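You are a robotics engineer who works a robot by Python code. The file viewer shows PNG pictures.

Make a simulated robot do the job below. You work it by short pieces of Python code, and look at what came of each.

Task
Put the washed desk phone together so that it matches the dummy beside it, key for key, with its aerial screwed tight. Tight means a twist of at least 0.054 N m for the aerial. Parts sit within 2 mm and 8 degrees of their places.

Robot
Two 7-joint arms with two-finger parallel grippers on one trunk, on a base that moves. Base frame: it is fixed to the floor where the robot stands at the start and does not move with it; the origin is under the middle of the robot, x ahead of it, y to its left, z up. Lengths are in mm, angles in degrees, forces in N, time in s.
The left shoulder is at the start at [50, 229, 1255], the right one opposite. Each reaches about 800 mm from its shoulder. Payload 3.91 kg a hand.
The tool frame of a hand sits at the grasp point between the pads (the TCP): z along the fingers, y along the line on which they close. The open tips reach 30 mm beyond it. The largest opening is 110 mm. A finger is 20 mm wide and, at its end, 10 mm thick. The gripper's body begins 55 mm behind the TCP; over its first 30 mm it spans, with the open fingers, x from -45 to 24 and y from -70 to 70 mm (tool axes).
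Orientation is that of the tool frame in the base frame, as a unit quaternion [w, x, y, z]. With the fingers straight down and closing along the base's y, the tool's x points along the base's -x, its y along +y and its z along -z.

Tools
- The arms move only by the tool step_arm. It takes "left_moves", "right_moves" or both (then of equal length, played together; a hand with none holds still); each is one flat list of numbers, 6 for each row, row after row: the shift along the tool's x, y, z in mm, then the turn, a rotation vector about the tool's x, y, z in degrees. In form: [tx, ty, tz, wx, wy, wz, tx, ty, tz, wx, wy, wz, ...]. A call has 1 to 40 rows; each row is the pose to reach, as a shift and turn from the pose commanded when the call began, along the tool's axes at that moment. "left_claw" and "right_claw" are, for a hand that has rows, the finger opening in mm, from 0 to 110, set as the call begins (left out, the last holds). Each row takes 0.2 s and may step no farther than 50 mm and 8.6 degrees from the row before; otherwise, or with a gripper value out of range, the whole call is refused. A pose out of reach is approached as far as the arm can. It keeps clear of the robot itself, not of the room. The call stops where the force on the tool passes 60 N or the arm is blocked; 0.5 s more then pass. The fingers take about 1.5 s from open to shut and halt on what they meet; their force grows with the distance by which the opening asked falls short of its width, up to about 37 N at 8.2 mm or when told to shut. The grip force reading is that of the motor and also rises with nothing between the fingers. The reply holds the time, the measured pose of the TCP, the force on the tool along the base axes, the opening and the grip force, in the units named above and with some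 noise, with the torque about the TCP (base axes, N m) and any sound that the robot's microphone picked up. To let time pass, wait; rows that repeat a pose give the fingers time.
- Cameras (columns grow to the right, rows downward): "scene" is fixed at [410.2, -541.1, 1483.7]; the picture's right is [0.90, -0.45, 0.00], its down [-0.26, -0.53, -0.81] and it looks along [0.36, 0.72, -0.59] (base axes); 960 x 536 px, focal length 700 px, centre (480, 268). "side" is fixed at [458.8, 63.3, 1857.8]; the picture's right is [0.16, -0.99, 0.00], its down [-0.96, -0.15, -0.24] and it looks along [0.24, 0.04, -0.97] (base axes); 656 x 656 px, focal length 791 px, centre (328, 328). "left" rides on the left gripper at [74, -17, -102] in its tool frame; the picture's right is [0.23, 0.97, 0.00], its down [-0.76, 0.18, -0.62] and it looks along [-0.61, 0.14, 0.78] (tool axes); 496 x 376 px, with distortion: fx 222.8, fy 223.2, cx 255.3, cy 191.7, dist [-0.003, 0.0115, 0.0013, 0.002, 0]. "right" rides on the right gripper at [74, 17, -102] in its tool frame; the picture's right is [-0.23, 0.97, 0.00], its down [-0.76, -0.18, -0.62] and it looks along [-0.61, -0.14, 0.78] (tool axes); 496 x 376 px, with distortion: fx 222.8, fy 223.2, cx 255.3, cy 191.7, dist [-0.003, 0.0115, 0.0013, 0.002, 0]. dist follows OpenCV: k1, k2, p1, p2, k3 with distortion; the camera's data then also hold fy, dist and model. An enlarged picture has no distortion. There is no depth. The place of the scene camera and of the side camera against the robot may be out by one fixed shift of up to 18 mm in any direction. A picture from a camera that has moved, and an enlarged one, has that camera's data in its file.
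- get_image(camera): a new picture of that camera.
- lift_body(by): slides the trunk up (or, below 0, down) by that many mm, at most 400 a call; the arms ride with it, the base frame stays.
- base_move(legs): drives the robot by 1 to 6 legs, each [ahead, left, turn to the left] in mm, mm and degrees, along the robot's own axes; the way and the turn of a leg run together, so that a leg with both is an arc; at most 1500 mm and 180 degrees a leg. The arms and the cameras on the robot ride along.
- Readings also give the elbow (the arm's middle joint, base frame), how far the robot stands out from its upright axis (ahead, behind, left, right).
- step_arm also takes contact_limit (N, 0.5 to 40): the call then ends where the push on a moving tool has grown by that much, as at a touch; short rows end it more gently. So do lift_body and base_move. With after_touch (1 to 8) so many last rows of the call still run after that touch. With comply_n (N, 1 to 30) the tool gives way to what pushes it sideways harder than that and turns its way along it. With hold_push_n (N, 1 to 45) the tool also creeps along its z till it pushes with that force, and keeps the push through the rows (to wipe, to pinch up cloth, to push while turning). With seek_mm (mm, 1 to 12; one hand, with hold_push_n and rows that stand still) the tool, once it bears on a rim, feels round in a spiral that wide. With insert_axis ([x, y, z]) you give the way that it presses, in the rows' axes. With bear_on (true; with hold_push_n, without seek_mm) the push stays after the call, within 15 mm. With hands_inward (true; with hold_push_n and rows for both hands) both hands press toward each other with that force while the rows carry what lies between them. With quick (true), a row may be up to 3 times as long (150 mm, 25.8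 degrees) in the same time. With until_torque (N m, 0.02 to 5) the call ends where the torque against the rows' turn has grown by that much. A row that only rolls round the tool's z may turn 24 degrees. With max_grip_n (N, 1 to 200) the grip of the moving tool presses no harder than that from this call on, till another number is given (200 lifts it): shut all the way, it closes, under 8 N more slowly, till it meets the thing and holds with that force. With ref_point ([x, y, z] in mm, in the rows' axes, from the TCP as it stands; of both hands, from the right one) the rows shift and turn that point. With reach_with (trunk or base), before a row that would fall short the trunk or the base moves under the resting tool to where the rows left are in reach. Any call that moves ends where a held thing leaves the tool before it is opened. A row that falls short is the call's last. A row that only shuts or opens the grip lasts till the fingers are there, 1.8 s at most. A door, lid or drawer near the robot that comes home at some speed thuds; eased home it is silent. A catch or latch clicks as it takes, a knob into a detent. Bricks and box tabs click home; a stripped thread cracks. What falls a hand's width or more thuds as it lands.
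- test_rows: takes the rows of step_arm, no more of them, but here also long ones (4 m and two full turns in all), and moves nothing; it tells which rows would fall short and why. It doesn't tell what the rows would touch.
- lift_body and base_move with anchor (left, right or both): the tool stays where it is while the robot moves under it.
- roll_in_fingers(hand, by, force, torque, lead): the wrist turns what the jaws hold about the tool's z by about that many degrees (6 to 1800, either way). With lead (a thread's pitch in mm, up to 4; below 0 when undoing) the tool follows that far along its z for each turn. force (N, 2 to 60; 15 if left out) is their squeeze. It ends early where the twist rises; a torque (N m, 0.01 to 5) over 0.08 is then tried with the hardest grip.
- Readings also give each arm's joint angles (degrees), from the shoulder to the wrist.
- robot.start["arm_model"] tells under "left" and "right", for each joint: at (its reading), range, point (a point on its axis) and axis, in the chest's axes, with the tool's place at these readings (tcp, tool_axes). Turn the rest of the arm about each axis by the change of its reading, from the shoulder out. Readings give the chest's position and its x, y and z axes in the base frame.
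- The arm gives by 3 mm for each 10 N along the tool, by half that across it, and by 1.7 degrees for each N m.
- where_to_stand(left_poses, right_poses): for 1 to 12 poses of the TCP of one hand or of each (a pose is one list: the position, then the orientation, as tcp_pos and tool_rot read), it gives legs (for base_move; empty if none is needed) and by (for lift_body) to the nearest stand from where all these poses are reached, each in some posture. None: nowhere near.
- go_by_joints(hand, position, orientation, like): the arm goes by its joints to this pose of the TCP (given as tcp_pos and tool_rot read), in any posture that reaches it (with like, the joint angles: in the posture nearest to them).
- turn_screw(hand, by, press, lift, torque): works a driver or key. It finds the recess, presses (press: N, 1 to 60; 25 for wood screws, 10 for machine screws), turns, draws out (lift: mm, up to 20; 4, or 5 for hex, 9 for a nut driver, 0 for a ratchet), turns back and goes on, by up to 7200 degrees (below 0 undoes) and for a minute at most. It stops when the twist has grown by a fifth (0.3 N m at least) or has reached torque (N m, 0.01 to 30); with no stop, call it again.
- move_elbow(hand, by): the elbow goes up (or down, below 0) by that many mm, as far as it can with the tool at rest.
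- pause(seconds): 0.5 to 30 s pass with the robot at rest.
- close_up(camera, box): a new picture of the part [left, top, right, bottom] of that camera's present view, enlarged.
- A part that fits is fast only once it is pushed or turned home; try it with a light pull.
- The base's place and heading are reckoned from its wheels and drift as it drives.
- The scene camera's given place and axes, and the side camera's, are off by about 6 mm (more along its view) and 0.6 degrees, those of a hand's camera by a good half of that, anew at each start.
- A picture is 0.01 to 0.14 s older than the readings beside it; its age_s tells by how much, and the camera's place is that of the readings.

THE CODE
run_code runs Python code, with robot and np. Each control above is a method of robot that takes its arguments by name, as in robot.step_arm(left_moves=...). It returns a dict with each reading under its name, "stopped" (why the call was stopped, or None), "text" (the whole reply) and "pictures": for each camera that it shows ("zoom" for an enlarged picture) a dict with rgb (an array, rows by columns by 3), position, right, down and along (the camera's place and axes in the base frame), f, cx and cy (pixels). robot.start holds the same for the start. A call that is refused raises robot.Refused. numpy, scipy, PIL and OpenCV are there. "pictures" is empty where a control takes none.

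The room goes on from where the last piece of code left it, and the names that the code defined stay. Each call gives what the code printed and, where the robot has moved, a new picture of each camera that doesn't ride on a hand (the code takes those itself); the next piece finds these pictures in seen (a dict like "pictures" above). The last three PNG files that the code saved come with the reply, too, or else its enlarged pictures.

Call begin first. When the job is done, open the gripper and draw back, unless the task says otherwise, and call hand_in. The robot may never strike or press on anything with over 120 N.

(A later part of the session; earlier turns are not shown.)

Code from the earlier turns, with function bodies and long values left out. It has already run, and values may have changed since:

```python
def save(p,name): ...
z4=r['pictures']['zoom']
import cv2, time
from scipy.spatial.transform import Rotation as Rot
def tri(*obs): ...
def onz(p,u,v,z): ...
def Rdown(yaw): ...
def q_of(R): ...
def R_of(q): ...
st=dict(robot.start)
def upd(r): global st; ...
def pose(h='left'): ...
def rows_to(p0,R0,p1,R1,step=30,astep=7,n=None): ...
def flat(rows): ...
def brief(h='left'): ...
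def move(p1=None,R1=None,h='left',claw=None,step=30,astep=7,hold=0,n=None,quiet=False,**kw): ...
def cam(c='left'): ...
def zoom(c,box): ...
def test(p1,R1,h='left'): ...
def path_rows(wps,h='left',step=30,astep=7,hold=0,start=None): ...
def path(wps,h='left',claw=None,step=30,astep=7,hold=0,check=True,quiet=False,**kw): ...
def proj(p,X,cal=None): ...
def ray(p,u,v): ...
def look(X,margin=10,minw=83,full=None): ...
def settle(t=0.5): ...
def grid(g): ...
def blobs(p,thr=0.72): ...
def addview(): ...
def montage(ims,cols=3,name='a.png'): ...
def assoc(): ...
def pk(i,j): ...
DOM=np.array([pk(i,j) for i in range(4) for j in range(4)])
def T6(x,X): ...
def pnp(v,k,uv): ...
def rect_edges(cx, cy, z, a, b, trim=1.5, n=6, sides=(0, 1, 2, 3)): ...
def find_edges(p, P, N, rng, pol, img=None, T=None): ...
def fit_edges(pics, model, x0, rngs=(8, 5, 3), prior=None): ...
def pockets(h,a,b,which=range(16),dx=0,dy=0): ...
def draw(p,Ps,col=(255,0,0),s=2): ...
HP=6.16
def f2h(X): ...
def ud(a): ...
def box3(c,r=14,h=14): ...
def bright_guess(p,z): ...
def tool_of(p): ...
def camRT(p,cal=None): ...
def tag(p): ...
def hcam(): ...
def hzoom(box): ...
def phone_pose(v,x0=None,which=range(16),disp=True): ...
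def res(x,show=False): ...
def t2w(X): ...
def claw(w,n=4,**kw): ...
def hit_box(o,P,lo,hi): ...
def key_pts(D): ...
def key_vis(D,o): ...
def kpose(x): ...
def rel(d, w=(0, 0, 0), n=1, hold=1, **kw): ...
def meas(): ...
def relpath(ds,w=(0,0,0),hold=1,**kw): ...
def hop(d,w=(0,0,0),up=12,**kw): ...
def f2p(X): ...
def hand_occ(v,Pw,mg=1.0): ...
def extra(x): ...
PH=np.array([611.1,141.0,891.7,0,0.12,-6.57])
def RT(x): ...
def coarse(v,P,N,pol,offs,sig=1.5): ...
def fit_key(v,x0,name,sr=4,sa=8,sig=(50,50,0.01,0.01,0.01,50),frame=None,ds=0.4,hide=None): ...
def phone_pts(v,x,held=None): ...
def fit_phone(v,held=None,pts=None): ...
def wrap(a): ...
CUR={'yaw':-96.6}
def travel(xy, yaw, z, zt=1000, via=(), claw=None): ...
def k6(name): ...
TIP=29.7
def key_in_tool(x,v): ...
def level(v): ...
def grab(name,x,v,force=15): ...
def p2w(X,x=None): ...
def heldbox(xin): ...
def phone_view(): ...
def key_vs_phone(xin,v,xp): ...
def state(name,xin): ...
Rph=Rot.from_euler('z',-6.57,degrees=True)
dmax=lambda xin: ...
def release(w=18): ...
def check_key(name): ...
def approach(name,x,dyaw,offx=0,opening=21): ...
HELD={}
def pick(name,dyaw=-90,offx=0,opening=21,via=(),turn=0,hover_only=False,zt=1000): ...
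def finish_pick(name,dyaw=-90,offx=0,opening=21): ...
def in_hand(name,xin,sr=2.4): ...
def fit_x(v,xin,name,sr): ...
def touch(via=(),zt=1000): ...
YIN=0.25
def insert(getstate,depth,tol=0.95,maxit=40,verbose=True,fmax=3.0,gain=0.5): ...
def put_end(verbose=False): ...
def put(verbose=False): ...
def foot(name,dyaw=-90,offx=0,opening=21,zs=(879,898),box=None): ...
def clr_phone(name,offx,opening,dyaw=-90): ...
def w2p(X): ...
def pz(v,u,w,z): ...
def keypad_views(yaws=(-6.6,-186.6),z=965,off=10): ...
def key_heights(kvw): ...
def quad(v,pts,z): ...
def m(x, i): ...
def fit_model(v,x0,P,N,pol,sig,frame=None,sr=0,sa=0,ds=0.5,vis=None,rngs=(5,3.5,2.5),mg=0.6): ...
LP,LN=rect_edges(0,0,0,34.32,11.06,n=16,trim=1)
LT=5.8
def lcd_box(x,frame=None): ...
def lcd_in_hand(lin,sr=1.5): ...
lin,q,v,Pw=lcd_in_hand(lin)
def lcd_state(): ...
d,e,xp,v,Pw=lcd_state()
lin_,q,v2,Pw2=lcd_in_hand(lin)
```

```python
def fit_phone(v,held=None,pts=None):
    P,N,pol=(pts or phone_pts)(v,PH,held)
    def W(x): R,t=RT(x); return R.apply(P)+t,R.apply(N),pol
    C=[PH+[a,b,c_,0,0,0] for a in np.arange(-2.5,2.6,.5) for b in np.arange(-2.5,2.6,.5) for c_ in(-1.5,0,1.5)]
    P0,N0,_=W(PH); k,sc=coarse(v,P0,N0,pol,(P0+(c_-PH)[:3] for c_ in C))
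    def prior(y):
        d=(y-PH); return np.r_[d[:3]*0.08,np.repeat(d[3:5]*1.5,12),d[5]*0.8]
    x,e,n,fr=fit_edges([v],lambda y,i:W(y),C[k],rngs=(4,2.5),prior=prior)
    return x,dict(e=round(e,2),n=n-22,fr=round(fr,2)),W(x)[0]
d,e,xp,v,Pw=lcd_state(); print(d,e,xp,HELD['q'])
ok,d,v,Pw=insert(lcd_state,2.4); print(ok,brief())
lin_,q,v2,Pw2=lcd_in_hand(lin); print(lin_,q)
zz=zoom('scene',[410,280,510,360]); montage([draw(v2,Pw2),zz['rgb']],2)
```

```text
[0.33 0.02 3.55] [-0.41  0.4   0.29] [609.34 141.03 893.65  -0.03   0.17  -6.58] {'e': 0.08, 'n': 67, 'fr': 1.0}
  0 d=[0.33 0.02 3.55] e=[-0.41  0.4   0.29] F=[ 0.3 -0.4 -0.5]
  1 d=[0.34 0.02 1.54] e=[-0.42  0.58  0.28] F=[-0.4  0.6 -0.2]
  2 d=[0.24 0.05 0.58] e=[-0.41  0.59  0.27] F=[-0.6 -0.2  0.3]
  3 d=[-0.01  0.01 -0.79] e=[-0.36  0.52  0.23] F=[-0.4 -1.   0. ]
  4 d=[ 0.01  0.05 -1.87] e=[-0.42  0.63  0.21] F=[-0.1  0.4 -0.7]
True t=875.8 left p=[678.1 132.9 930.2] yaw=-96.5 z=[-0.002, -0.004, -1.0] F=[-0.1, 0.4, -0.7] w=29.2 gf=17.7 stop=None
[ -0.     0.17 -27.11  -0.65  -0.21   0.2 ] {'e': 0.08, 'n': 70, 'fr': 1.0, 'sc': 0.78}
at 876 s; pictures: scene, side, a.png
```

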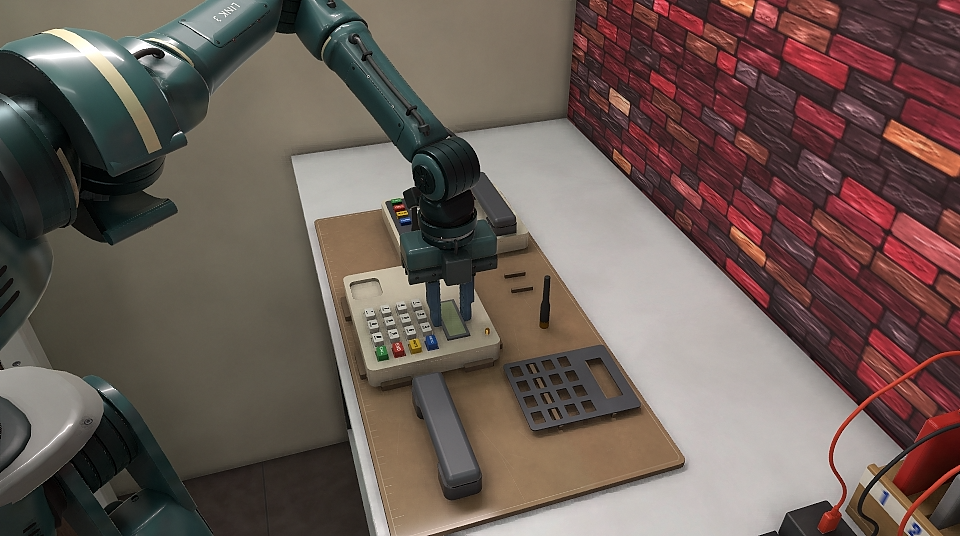

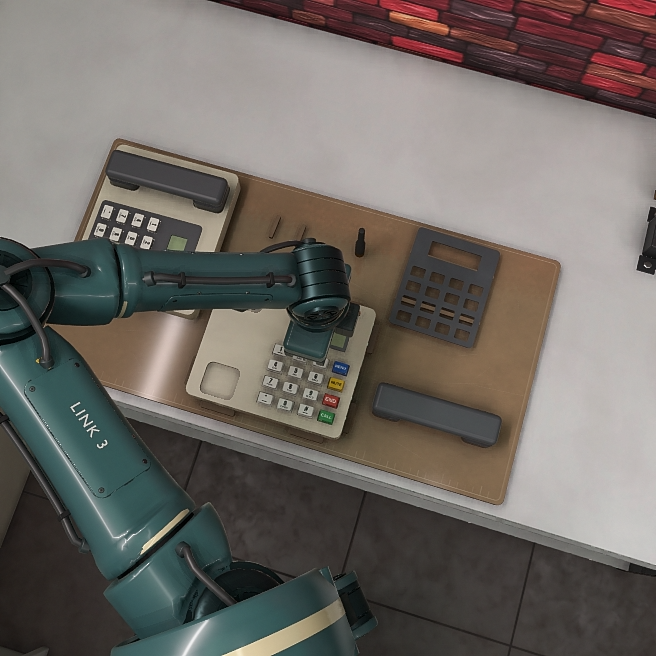

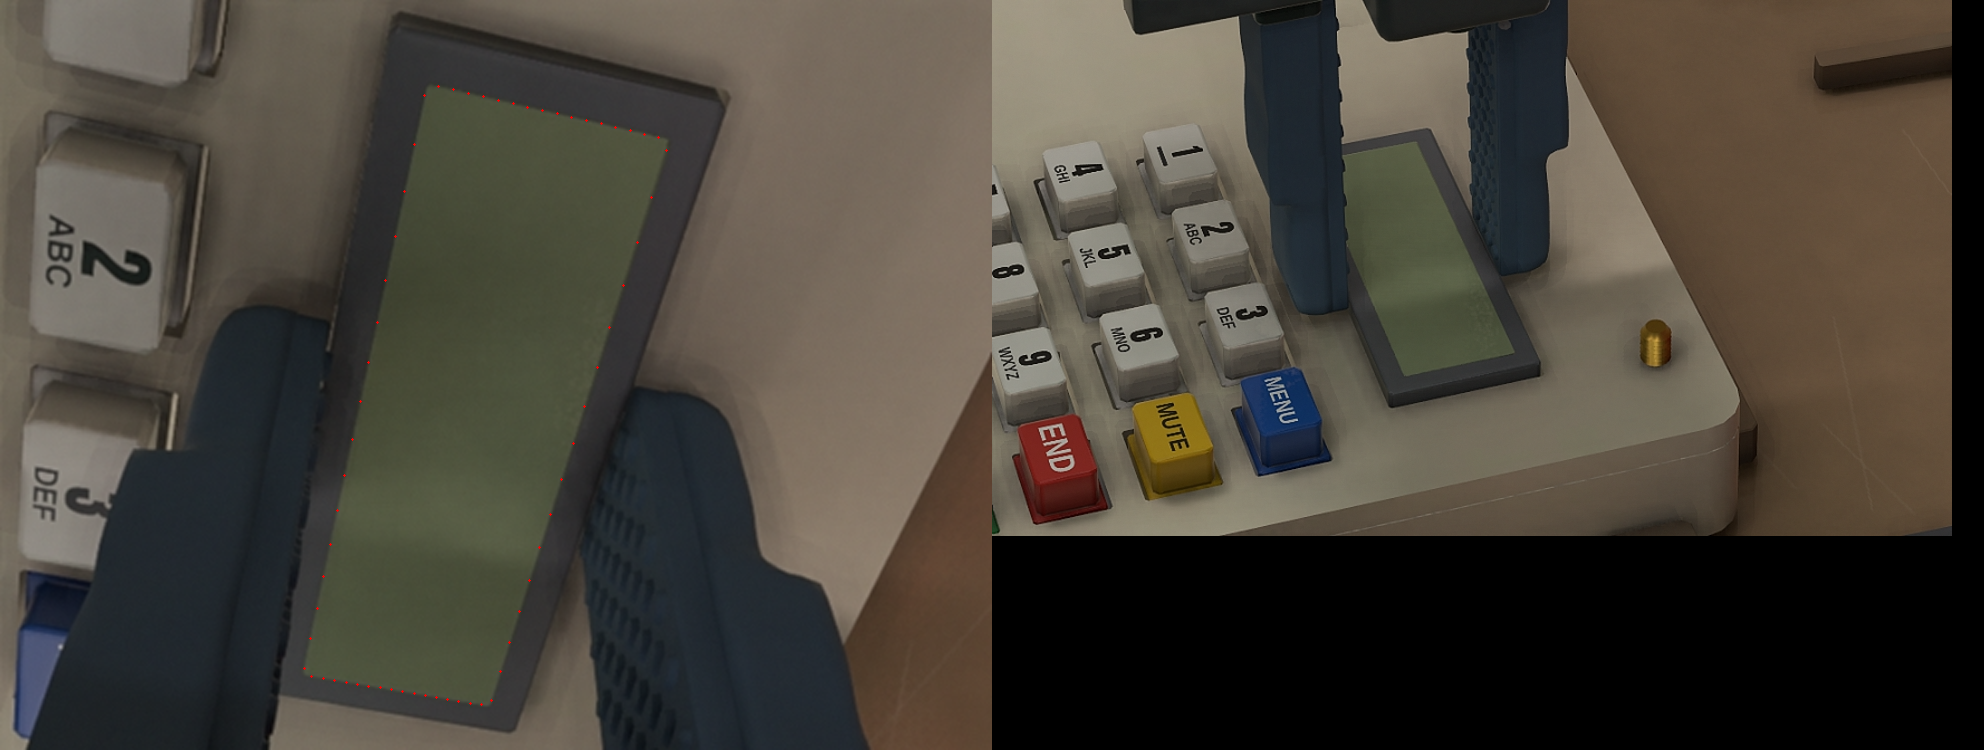

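```python
release(34.5); rel([0,0,25],n=4,hold=3,left_claw=70)
v=hzoom([0,0,400,303]); xp,q,_=fit_phone(v); v2=look(lcd_box([69,0,HP,0,0,-90],RT(xp)),margin=3)
x,q2,Pw=fit_model(v2,[69,0,HP-.4,0,0,-90],LP,LN,-1,(5,5,5,3,3,5),frame=RT(xp),sr=1.5,sa=1); print('display in phone frame',x,q,q2)
zz=zoom('scene',[410,280,510,360])
FC=f2h(onz(z4,258,267,855.5)); print(FC)
fv=[]
for yaw,off,z_ in [(-96.6,0,1000),(-186.6,20,1000),(-6.6,20,1000)]:
    travel(FC+ud(yaw)*off,yaw,z_,zt=1005,claw=110); settle(); fv.append(look(box3(FC,r=75,h=6),margin=0))
montage([draw(v2,Pw)]+[cv2.resize(v['rgb'],None,fx=2,fy=2,interpolation=cv2.INTER_CUBIC) for v in fv],2)
save(zz,'b.png'); save(zoom('scene',[490,335,650,440]),'c.png')
```

```text
display in phone frame [ 68.96   0.37   7.     0.27   0.33 -89.76] {'e': 0.13, 'n': 138, 'fr': 1.0} {'e': 0.04, 'n': 70, 'fr': 1.0, 'sc': 0.78}
[774.81 -18.03 871.6 ]
at 896 s; pictures: scene, side, a.png, b.png, c.png
```

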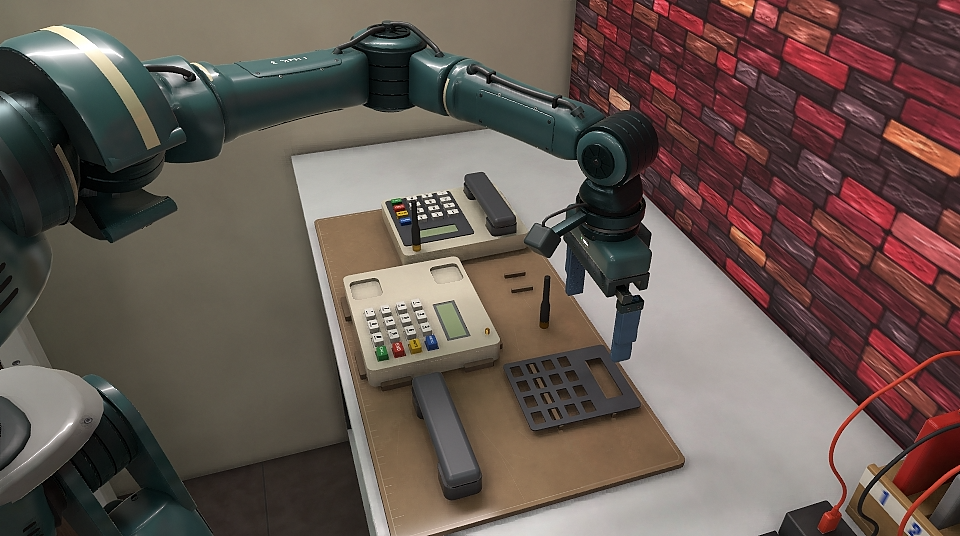

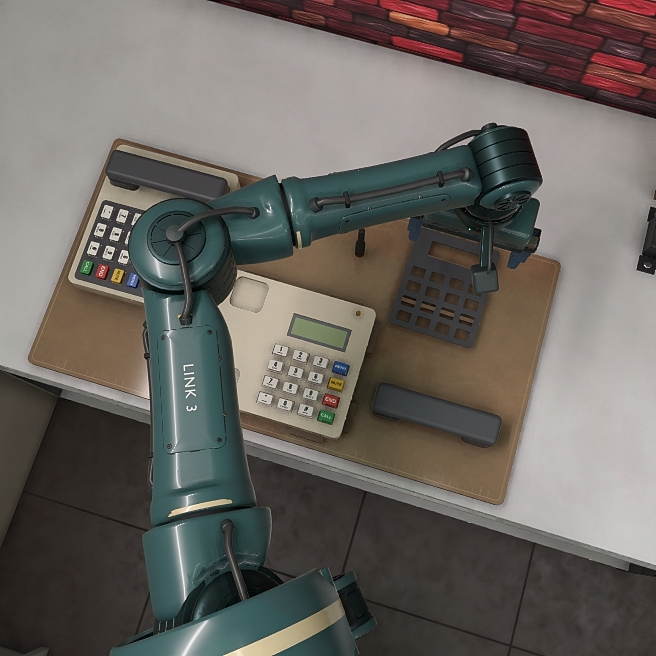

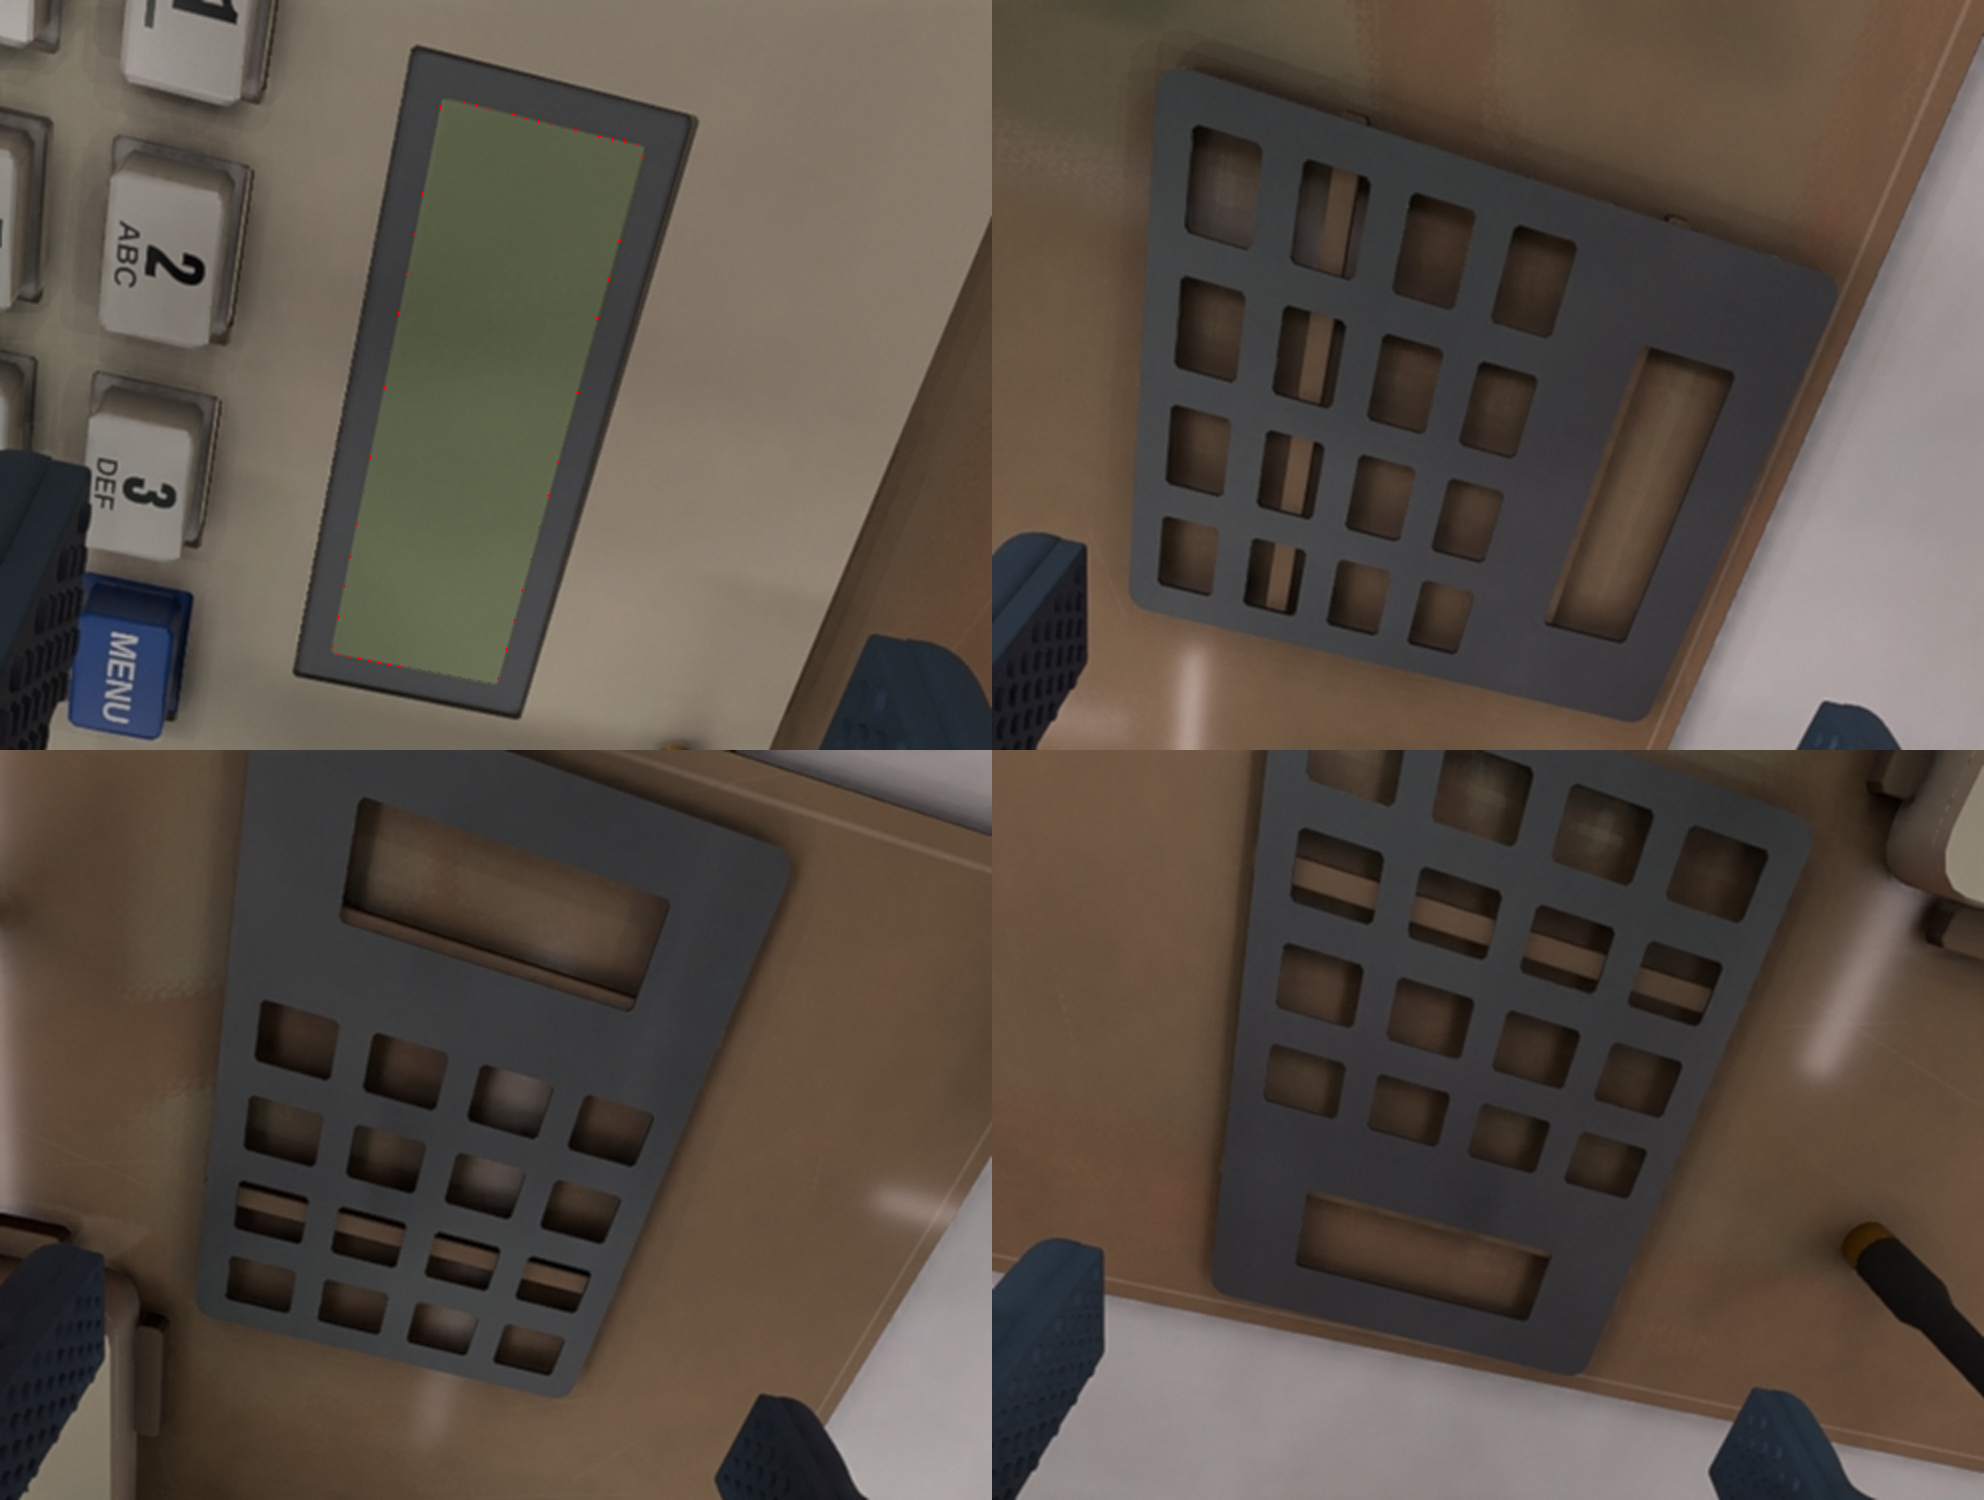

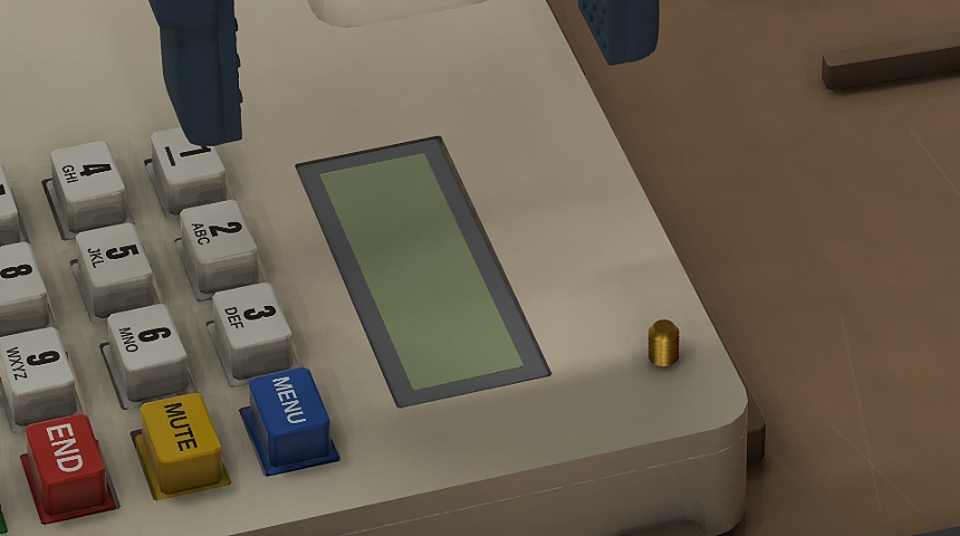

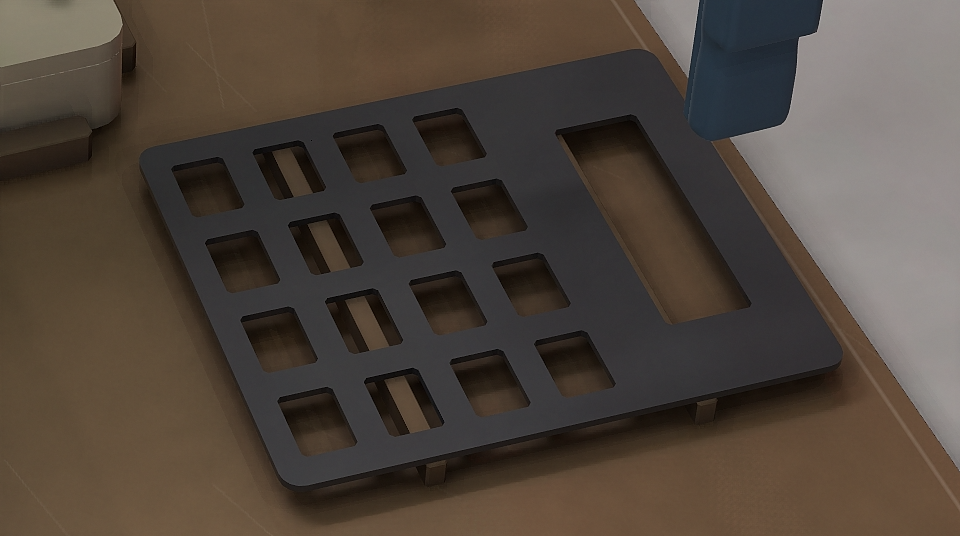

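```python
hc=[(1224-992,186),(1535-992,281),(1190-992,556),(1441-992,616)]  # holes *,1,CALL,MENU in fv[0]
for z_ in (874,876,878):
    Q=quad(fv[0],hc,z_); print(z_,Q.mean(0),np.linalg.norm(Q[0]-Q[1])/3,np.linalg.norm(Q[0]-Q[2])/3,np.degrees(np.arctan2(*(Q[1]+Q[3]-Q[0]-Q[2])[1::-1])))
def plate_pts(D,nh=4):
    ha,hb,wx,wa,wb,x0,x1,hw=D[:8]
    L=[rect_edges(c[0],c[1],0,ha,hb,n=nh,trim=2) for c in DOM]+[rect_edges(wx,0,0,wa,wb,n=10,trim=2),rect_edges((x0+x1)/2,0,0,(x1-x0)/2,hw,n=24,trim=8)]
    P=np.vstack([l[0] for l in L]);N=np.vstack([l[1] for l in L]); N[:-96]*=-1   # normals point away from the material
    return P,N
Q=quad(fv[0],hc,876); XF=np.r_[Q.mean(0),0,0,np.degrees(np.arctan2(*(Q[1]+Q[3]-Q[0]-Q[2])[1::-1]))]
R,t=RT(XF)
for uv in [(1148-992,340),(1500-992,163),(1745-992,500),(1400-992,668),(1646-992,347),(1735-992,373),(1627-992,643),(1545-992,624)]: print(R.inv().apply(onz(fv[0],uv[0]/2,uv[1]/2,876)-t))
```

```text
874 [749.01 -13.13 874.  ] 21.561886588512426 26.719141380638135 -8.30569859740517
876 [749.17 -12.5  876.  ] 21.373231019939993 26.485362449085013 -8.305698597405199
878 [749.34 -11.86 878.  ] 21.18457545136756 26.251583517531895 -8.30569859740518
[-44.81   7.46   0.  ]
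[19.34 57.29  0.  ]
[93.98  8.29  0.  ]
[ 24.98 -57.15   0.  ]
[58.95 33.63  0.  ]
[79.68 33.71  0.  ]
[ 80.62 -34.57   0.  ]
[ 58.25 -34.86   0.  ]
at 896 s; pictures: none, as the robot has not moved
```

```python
XF[2]=877; XF[:2]=quad(fv[0],hc,877).mean(0)[:2]
PD=np.array([6.8,9.3,69,11,34,-44.6,93.5,57])
P0,N0=plate_pts(PD); xf=[]
for v in fv:
    x,q,Pw=fit_model(v,XF,P0,N0,0,(5,5,5,.05,.05,5),sr=2.5,sa=1); xf.append(x); print(x,q)
vis=[~hand_occ(v,RT(x)[0].apply(P0)+x[:3],1.5) for v,x in zip(fv,xf)]
# use the edges whose side wall faces away from the camera: these are sharp silhouettes
vis=[s_&(((camRT(v)[1]-(RT(x)[0].apply(P0)+x[:3]))*RT(x)[0].apply(N0)).sum(1)<0) for s_,v,x in zip(vis,fv,xf)]
def m(x,i):
    P,N=plate_pts(x[:8]); y=np.r_[x[8+4*i:11+4*i],0,0.12,x[11+4*i]]; R,t=RT(y); return R.apply(P[vis[i]])+t,R.apply(N[vis[i]]),0
x,e,n,fr=fit_edges(fv,m,np.r_[PD,np.concatenate([y[[0,1,2,5]] for y in xf])],rngs=(4,3,2),prior=lambda y:np.r_[(y[10::4]-877)*0.3,(y[:8]-PD)*0.3]); print(x,e,n,fr)
xP=x
montage([draw(v,m(x,i)[0]) for i,v in enumerate(fv)],2)
```

```text
[748.69 -12.61 876.96   0.37  -0.38  -8.34] {'e': 0.23, 'n': 398, 'fr': 0.89, 'sc': 0.83}
[748.07 -12.25 876.25  -0.01   0.07  -8.22] {'e': 0.31, 'n': 385, 'fr': 0.86, 'sc': 0.81}
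[750.22 -11.38 875.26  -0.13  -0.51  -8.3 ] {'e': 0.24, 'n': 361, 'fr': 0.99, 'sc': 0.78}
[  6.72   9.2   69.78  10.26  34.34 -45.59  94.3   56.76 748.72 -12.52 876.87  -8.41 748.03 -12.23 876.22  -8.28 750.2  -11.4  875.47  -8.27] 0.07033382094267206 601 1.0
at 896 s; pictures: a.png
```

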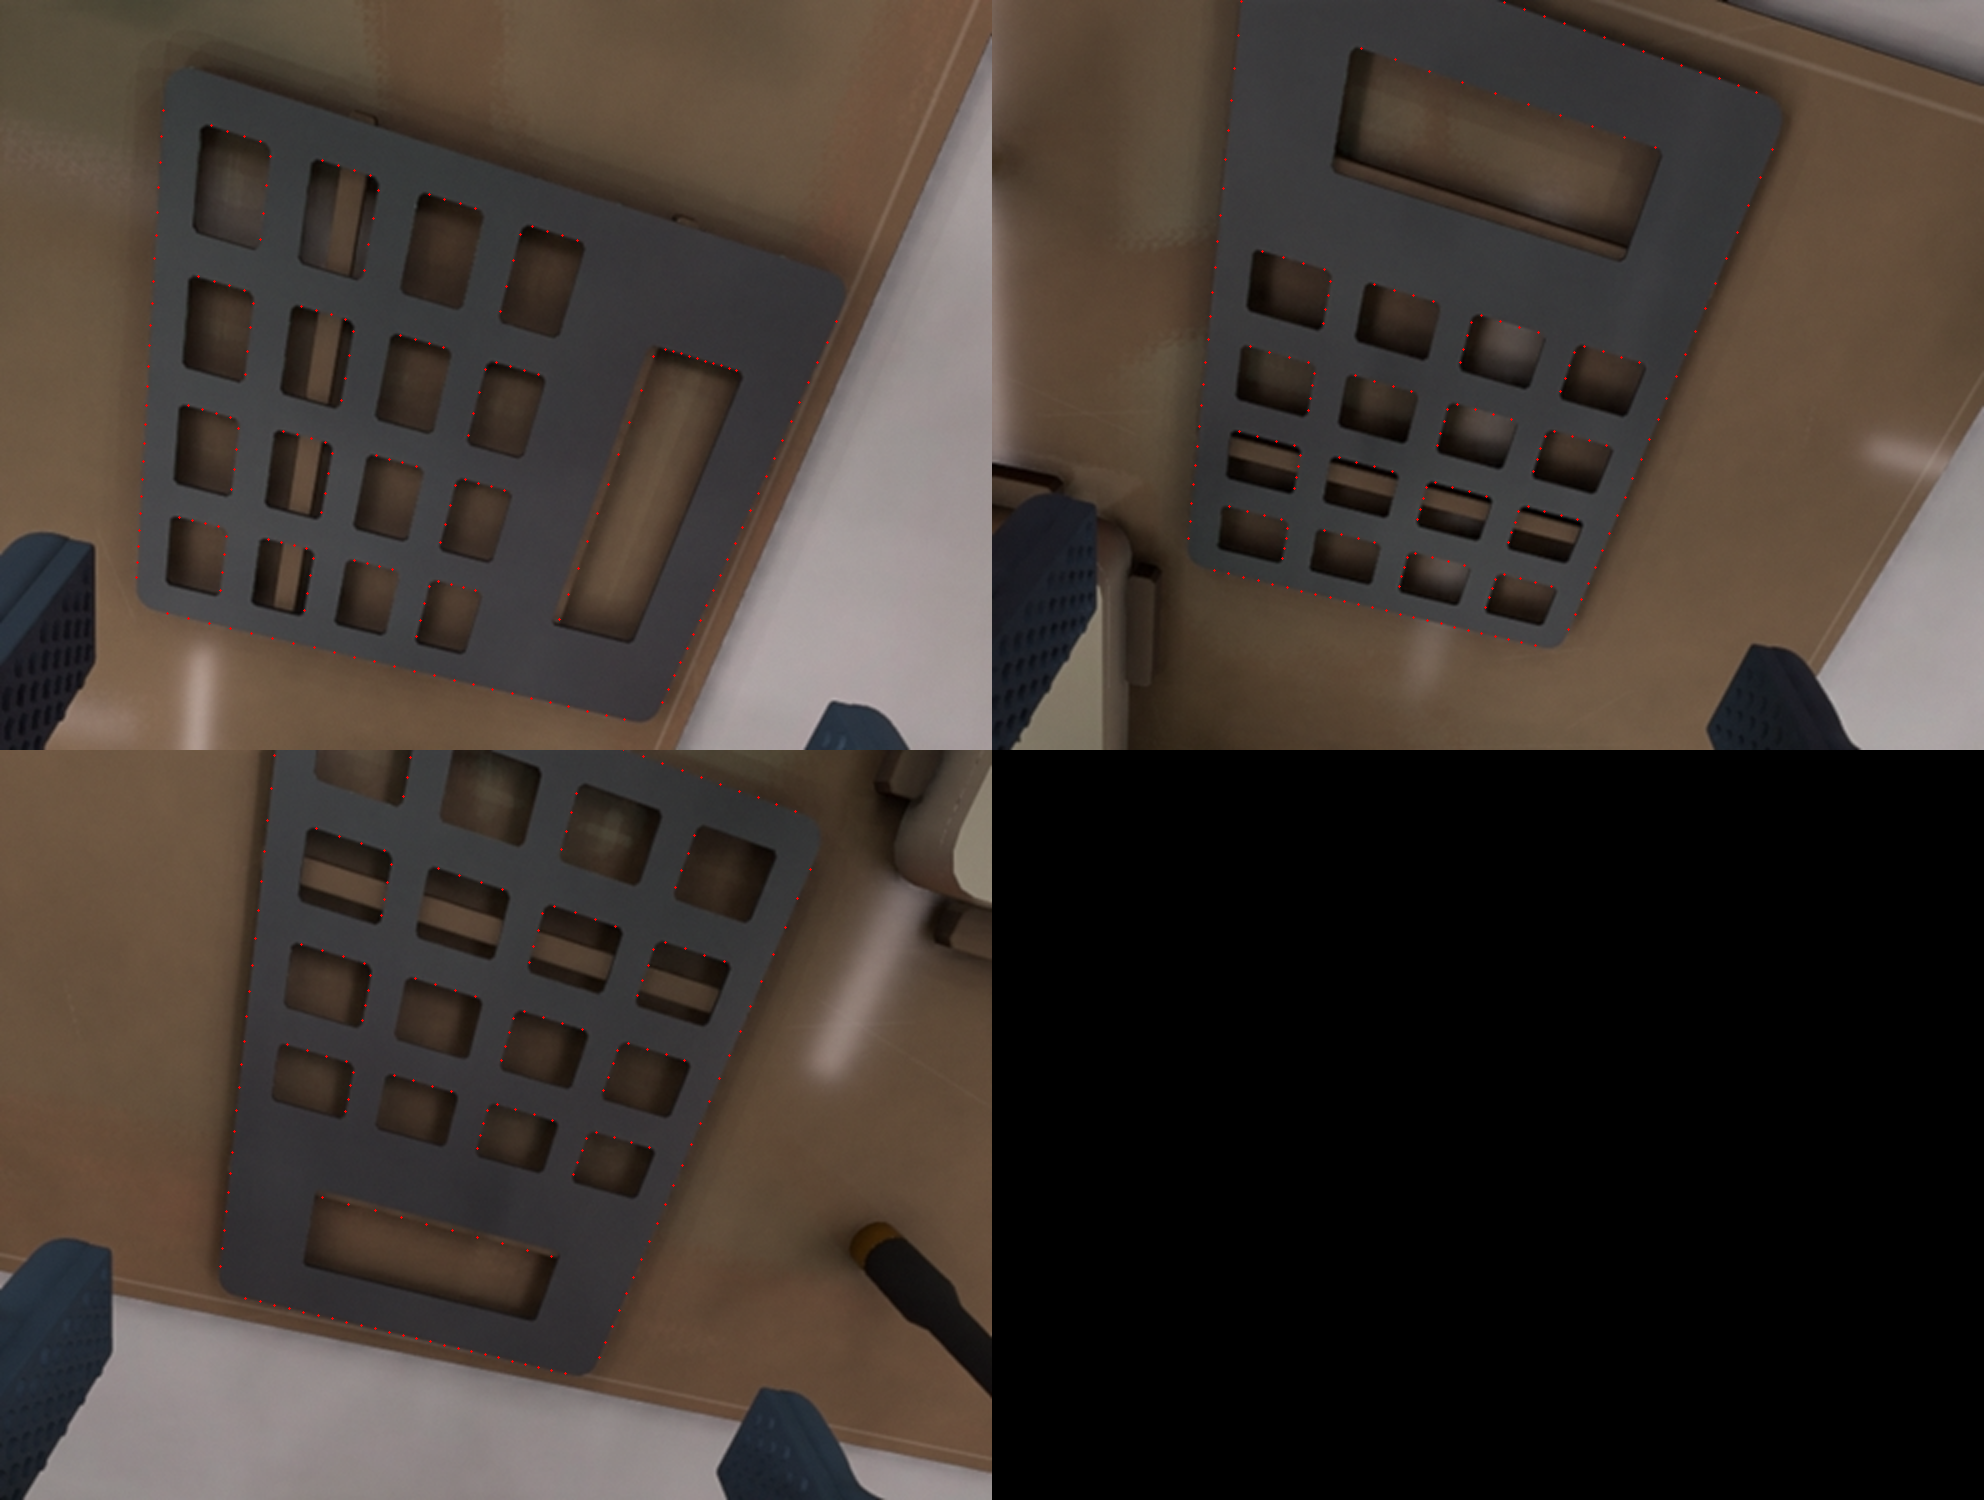

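```python
PD=np.array([6.72,9.2,69.0,11.05,34.33,-45.6,94.3,56.76]); PP,PN=plate_pts(PD); PT=2.0
badwin=(np.abs(PP[:,0]-57.95)<.1)
def pvis(o): return (((o-PP)*PN).sum(1)<0)
XF=np.array([749,-12.1,876.2,0,0.1,-8.32])
def fit_plate(x0,frame=None,sr=2.0,sa=0,rail=True,sig=(5,5,5,.03,.03,5),box=(40,0,460,318),v=None,extra_vis=None):
    v=v or hzoom(box)
    vf=lambda o:pvis(o)&~(badwin&rail)&(True if extra_vis is None else extra_vis(o))
    x,q,Pw=fit_model(v,x0,PP,PN,0,sig,frame=frame,sr=sr,sa=sa,vis=vf,rngs=(3.5,2.5),mg=1.0); return x,q,v,Pw
def ptgt(x,cx,h): R,t=RT(x); return R.apply([cx,0,0])+t+[0,0,TIP+h]-ud(x[5])*YIN
travel(ptgt(XF,6.2,0),XF[5]-90,930,zt=1005,claw=110)
for h in (10,4,2,-0.8,-3.3,-3.3,-3.3,-3.3,-3.3):
    x,q,v,Pw=fit_plate(np.r_[XF[:3],0,0.1,XF[5]]); p,R=pose(); err=ptgt(x,6.2,h)-p; ew=(Rdown(x[5]-90)*R.inv()).as_rotvec(degrees=True); print(x,q,err,ew)
    assert q['fr']>0.8
    if h<0: assert abs(R.inv().apply(err)[1])<2.2
    if h==-3.3 and abs(err[2])<0.6 and np.abs(err[:2]).max()<1.5: break
    r=rel(err*[.7,.7,.9],ew*(np.abs(ew)>.25),n=max(1,int(abs(err[2])/2)),hold=2,contact_limit=3); assert not r['stopped']
print(brief()); montage([draw(v,Pw),zoom('scene',[490,335,650,440])['rgb']],2)
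```

```text
[748.9  -12.64 876.83  -0.01   0.11  -8.4 ] {'e': 0.08, 'n': 190, 'fr': 1.0, 'sc': 0.8} [ -1.92  -0.81 -12.58] [-0.07  0.09 -0.28]
[748.02 -11.33 877.21  -0.03   0.1   -8.41] {'e': 0.08, 'n': 190, 'fr': 1.0, 'sc': 0.8} [ 0.81 -0.9  -8.2 ] [0.1  0.24 0.19]
[748.97 -11.48 877.54  -0.02   0.13  -8.37] {'e': 0.09, 'n': 165, 'fr': 1.0, 'sc': 0.8} [ 0.86 -0.65 -2.78] [0.09 0.07 0.23]
[749.26 -12.57 878.38  -0.02   0.1   -8.4 ] {'e': 0.06, 'n': 164, 'fr': 1.0, 'sc': 0.74} [ 0.05 -0.24 -3.53] [0.1  0.24 0.2 ]
[748.76 -12.74 877.5   -0.02   0.12  -8.38] {'e': 0.08, 'n': 163, 'fr': 1.0, 'sc': 0.78} [ 0.35  0.69 -2.51] [-0.07  0.09  0.22]
[749.25 -11.95 877.96  -0.03   0.13  -8.38] {'e': 0.09, 'n': 160, 'fr': 1.0, 'sc': 0.77} [-0.97  0.18 -0.46] [0.09 0.07 0.22]
t=906.2 left p=[756.1 -13.  904.8] yaw=-98.6 z=[0.001, -0.002, -1.0] F=[0.4, -0.1, 0.4] w=110.0 gf=0.0 stop=None
at 906 s; pictures: scene, side, a.png
```

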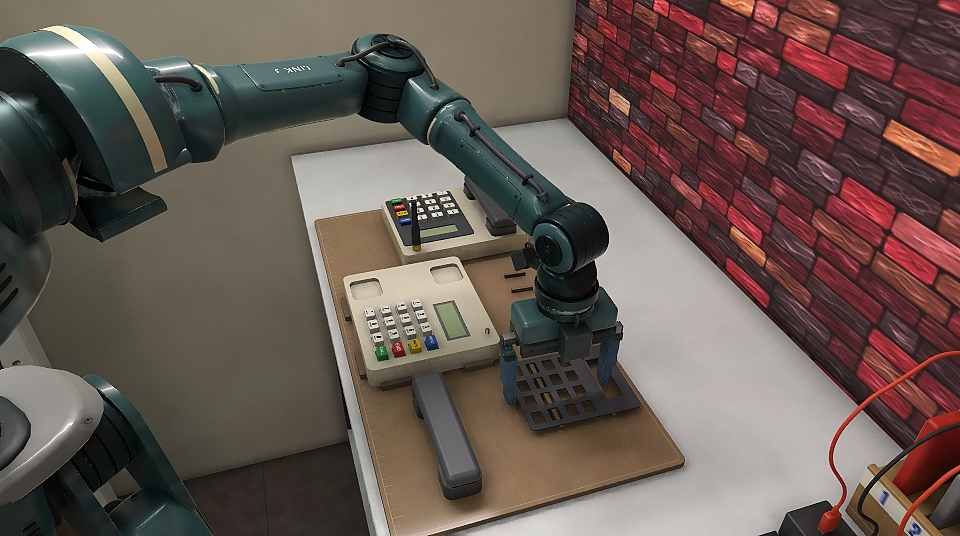

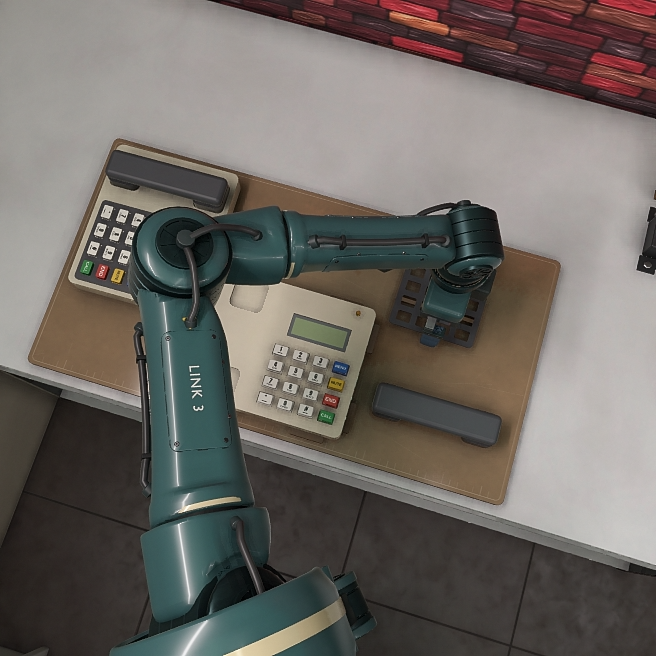

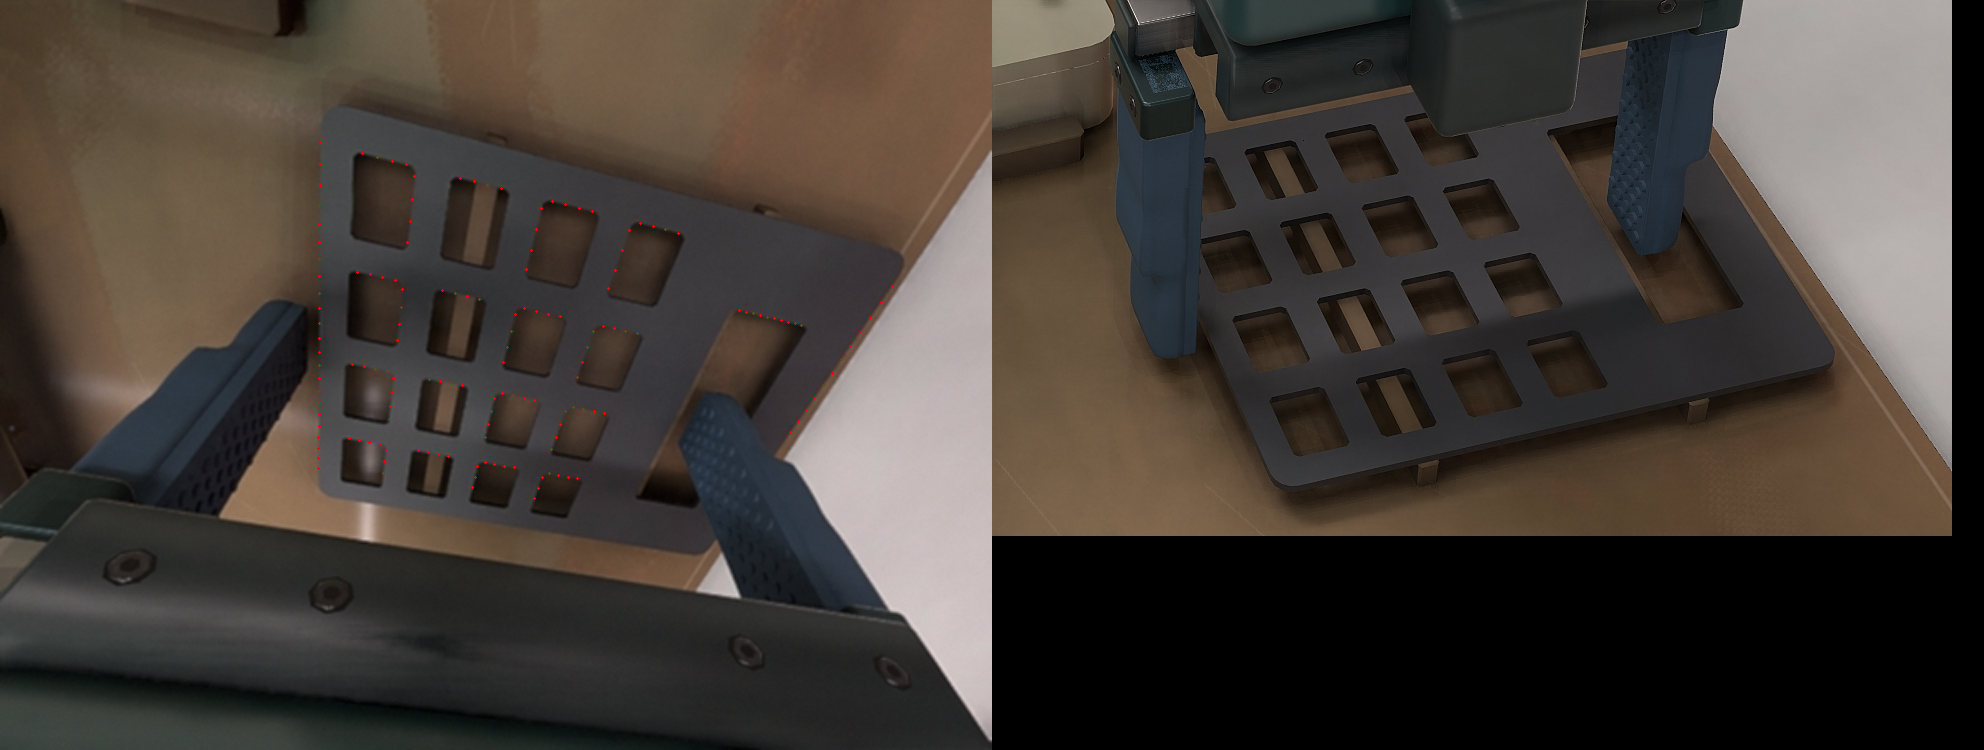

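```python
rel(ud(x[5])*2.4+[0,0,-0.3],n=2,hold=2,contact_limit=4)
x,q,v,Pw=fit_plate(x); p,R=pose(); print(ptgt(x,6.2,0)-p)
claw(0,n=6,max_grip_n=22); print(brief())
x,q,v,Pw=fit_plate(x,sr=3.5); print(x,q)
Rf,tf=level(v); R,t=RT(x); pin=np.r_[Rf.inv().apply(t-tf),(Rf.inv()*R).as_euler('ZYX',degrees=True)[::-1]]; print(pin)
r=rel([0,0,12],n=8,hold=3,contact_limit=8); print(brief())
def plate_in_hand(pin,sr=1.0,v=None,extra_vis=None):
    v=v or hzoom((40,0,460,318)); return fit_plate(pin,frame=level(v),sr=sr,rail=False,sig=(5,5,5,3,3,5),v=v,extra_vis=extra_vis)
pin,q,v,Pw=plate_in_hand(pin); print(pin,q)
montage([draw(v,Pw),zoom('scene',[490,325,650,430])['rgb']],2)
```

```text
[-3.21  0.13  3.87]
t=909.2 left p=[758.4 -13.4 903.2] yaw=-98.6 z=[0.001, -0.002, -1.0] F=[0.4, 1.1, 0.0] w=101.6 gf=21.5 stop=None
[752.51 -12.87 877.54  -0.05   0.09  -8.52] {'e': 0.09, 'n': 153, 'fr': 1.0, 'sc': 0.82}
[  0.32  -5.95 -25.65   0.01   0.17  90.08]
t=911.6 left p=[757.8 -14.5 915.5] yaw=-98.6 z=[0.004, -0.002, -1.0] F=[0.6, 0.0, -0.4] w=101.6 gf=21.1 stop=None
[  0.41  -5.95 -25.81  -0.02  -0.06  90.08] {'e': 0.05, 'n': 160, 'fr': 1.0, 'sc': 0.87}
at 912 s; pictures: scene, side, a.png
```

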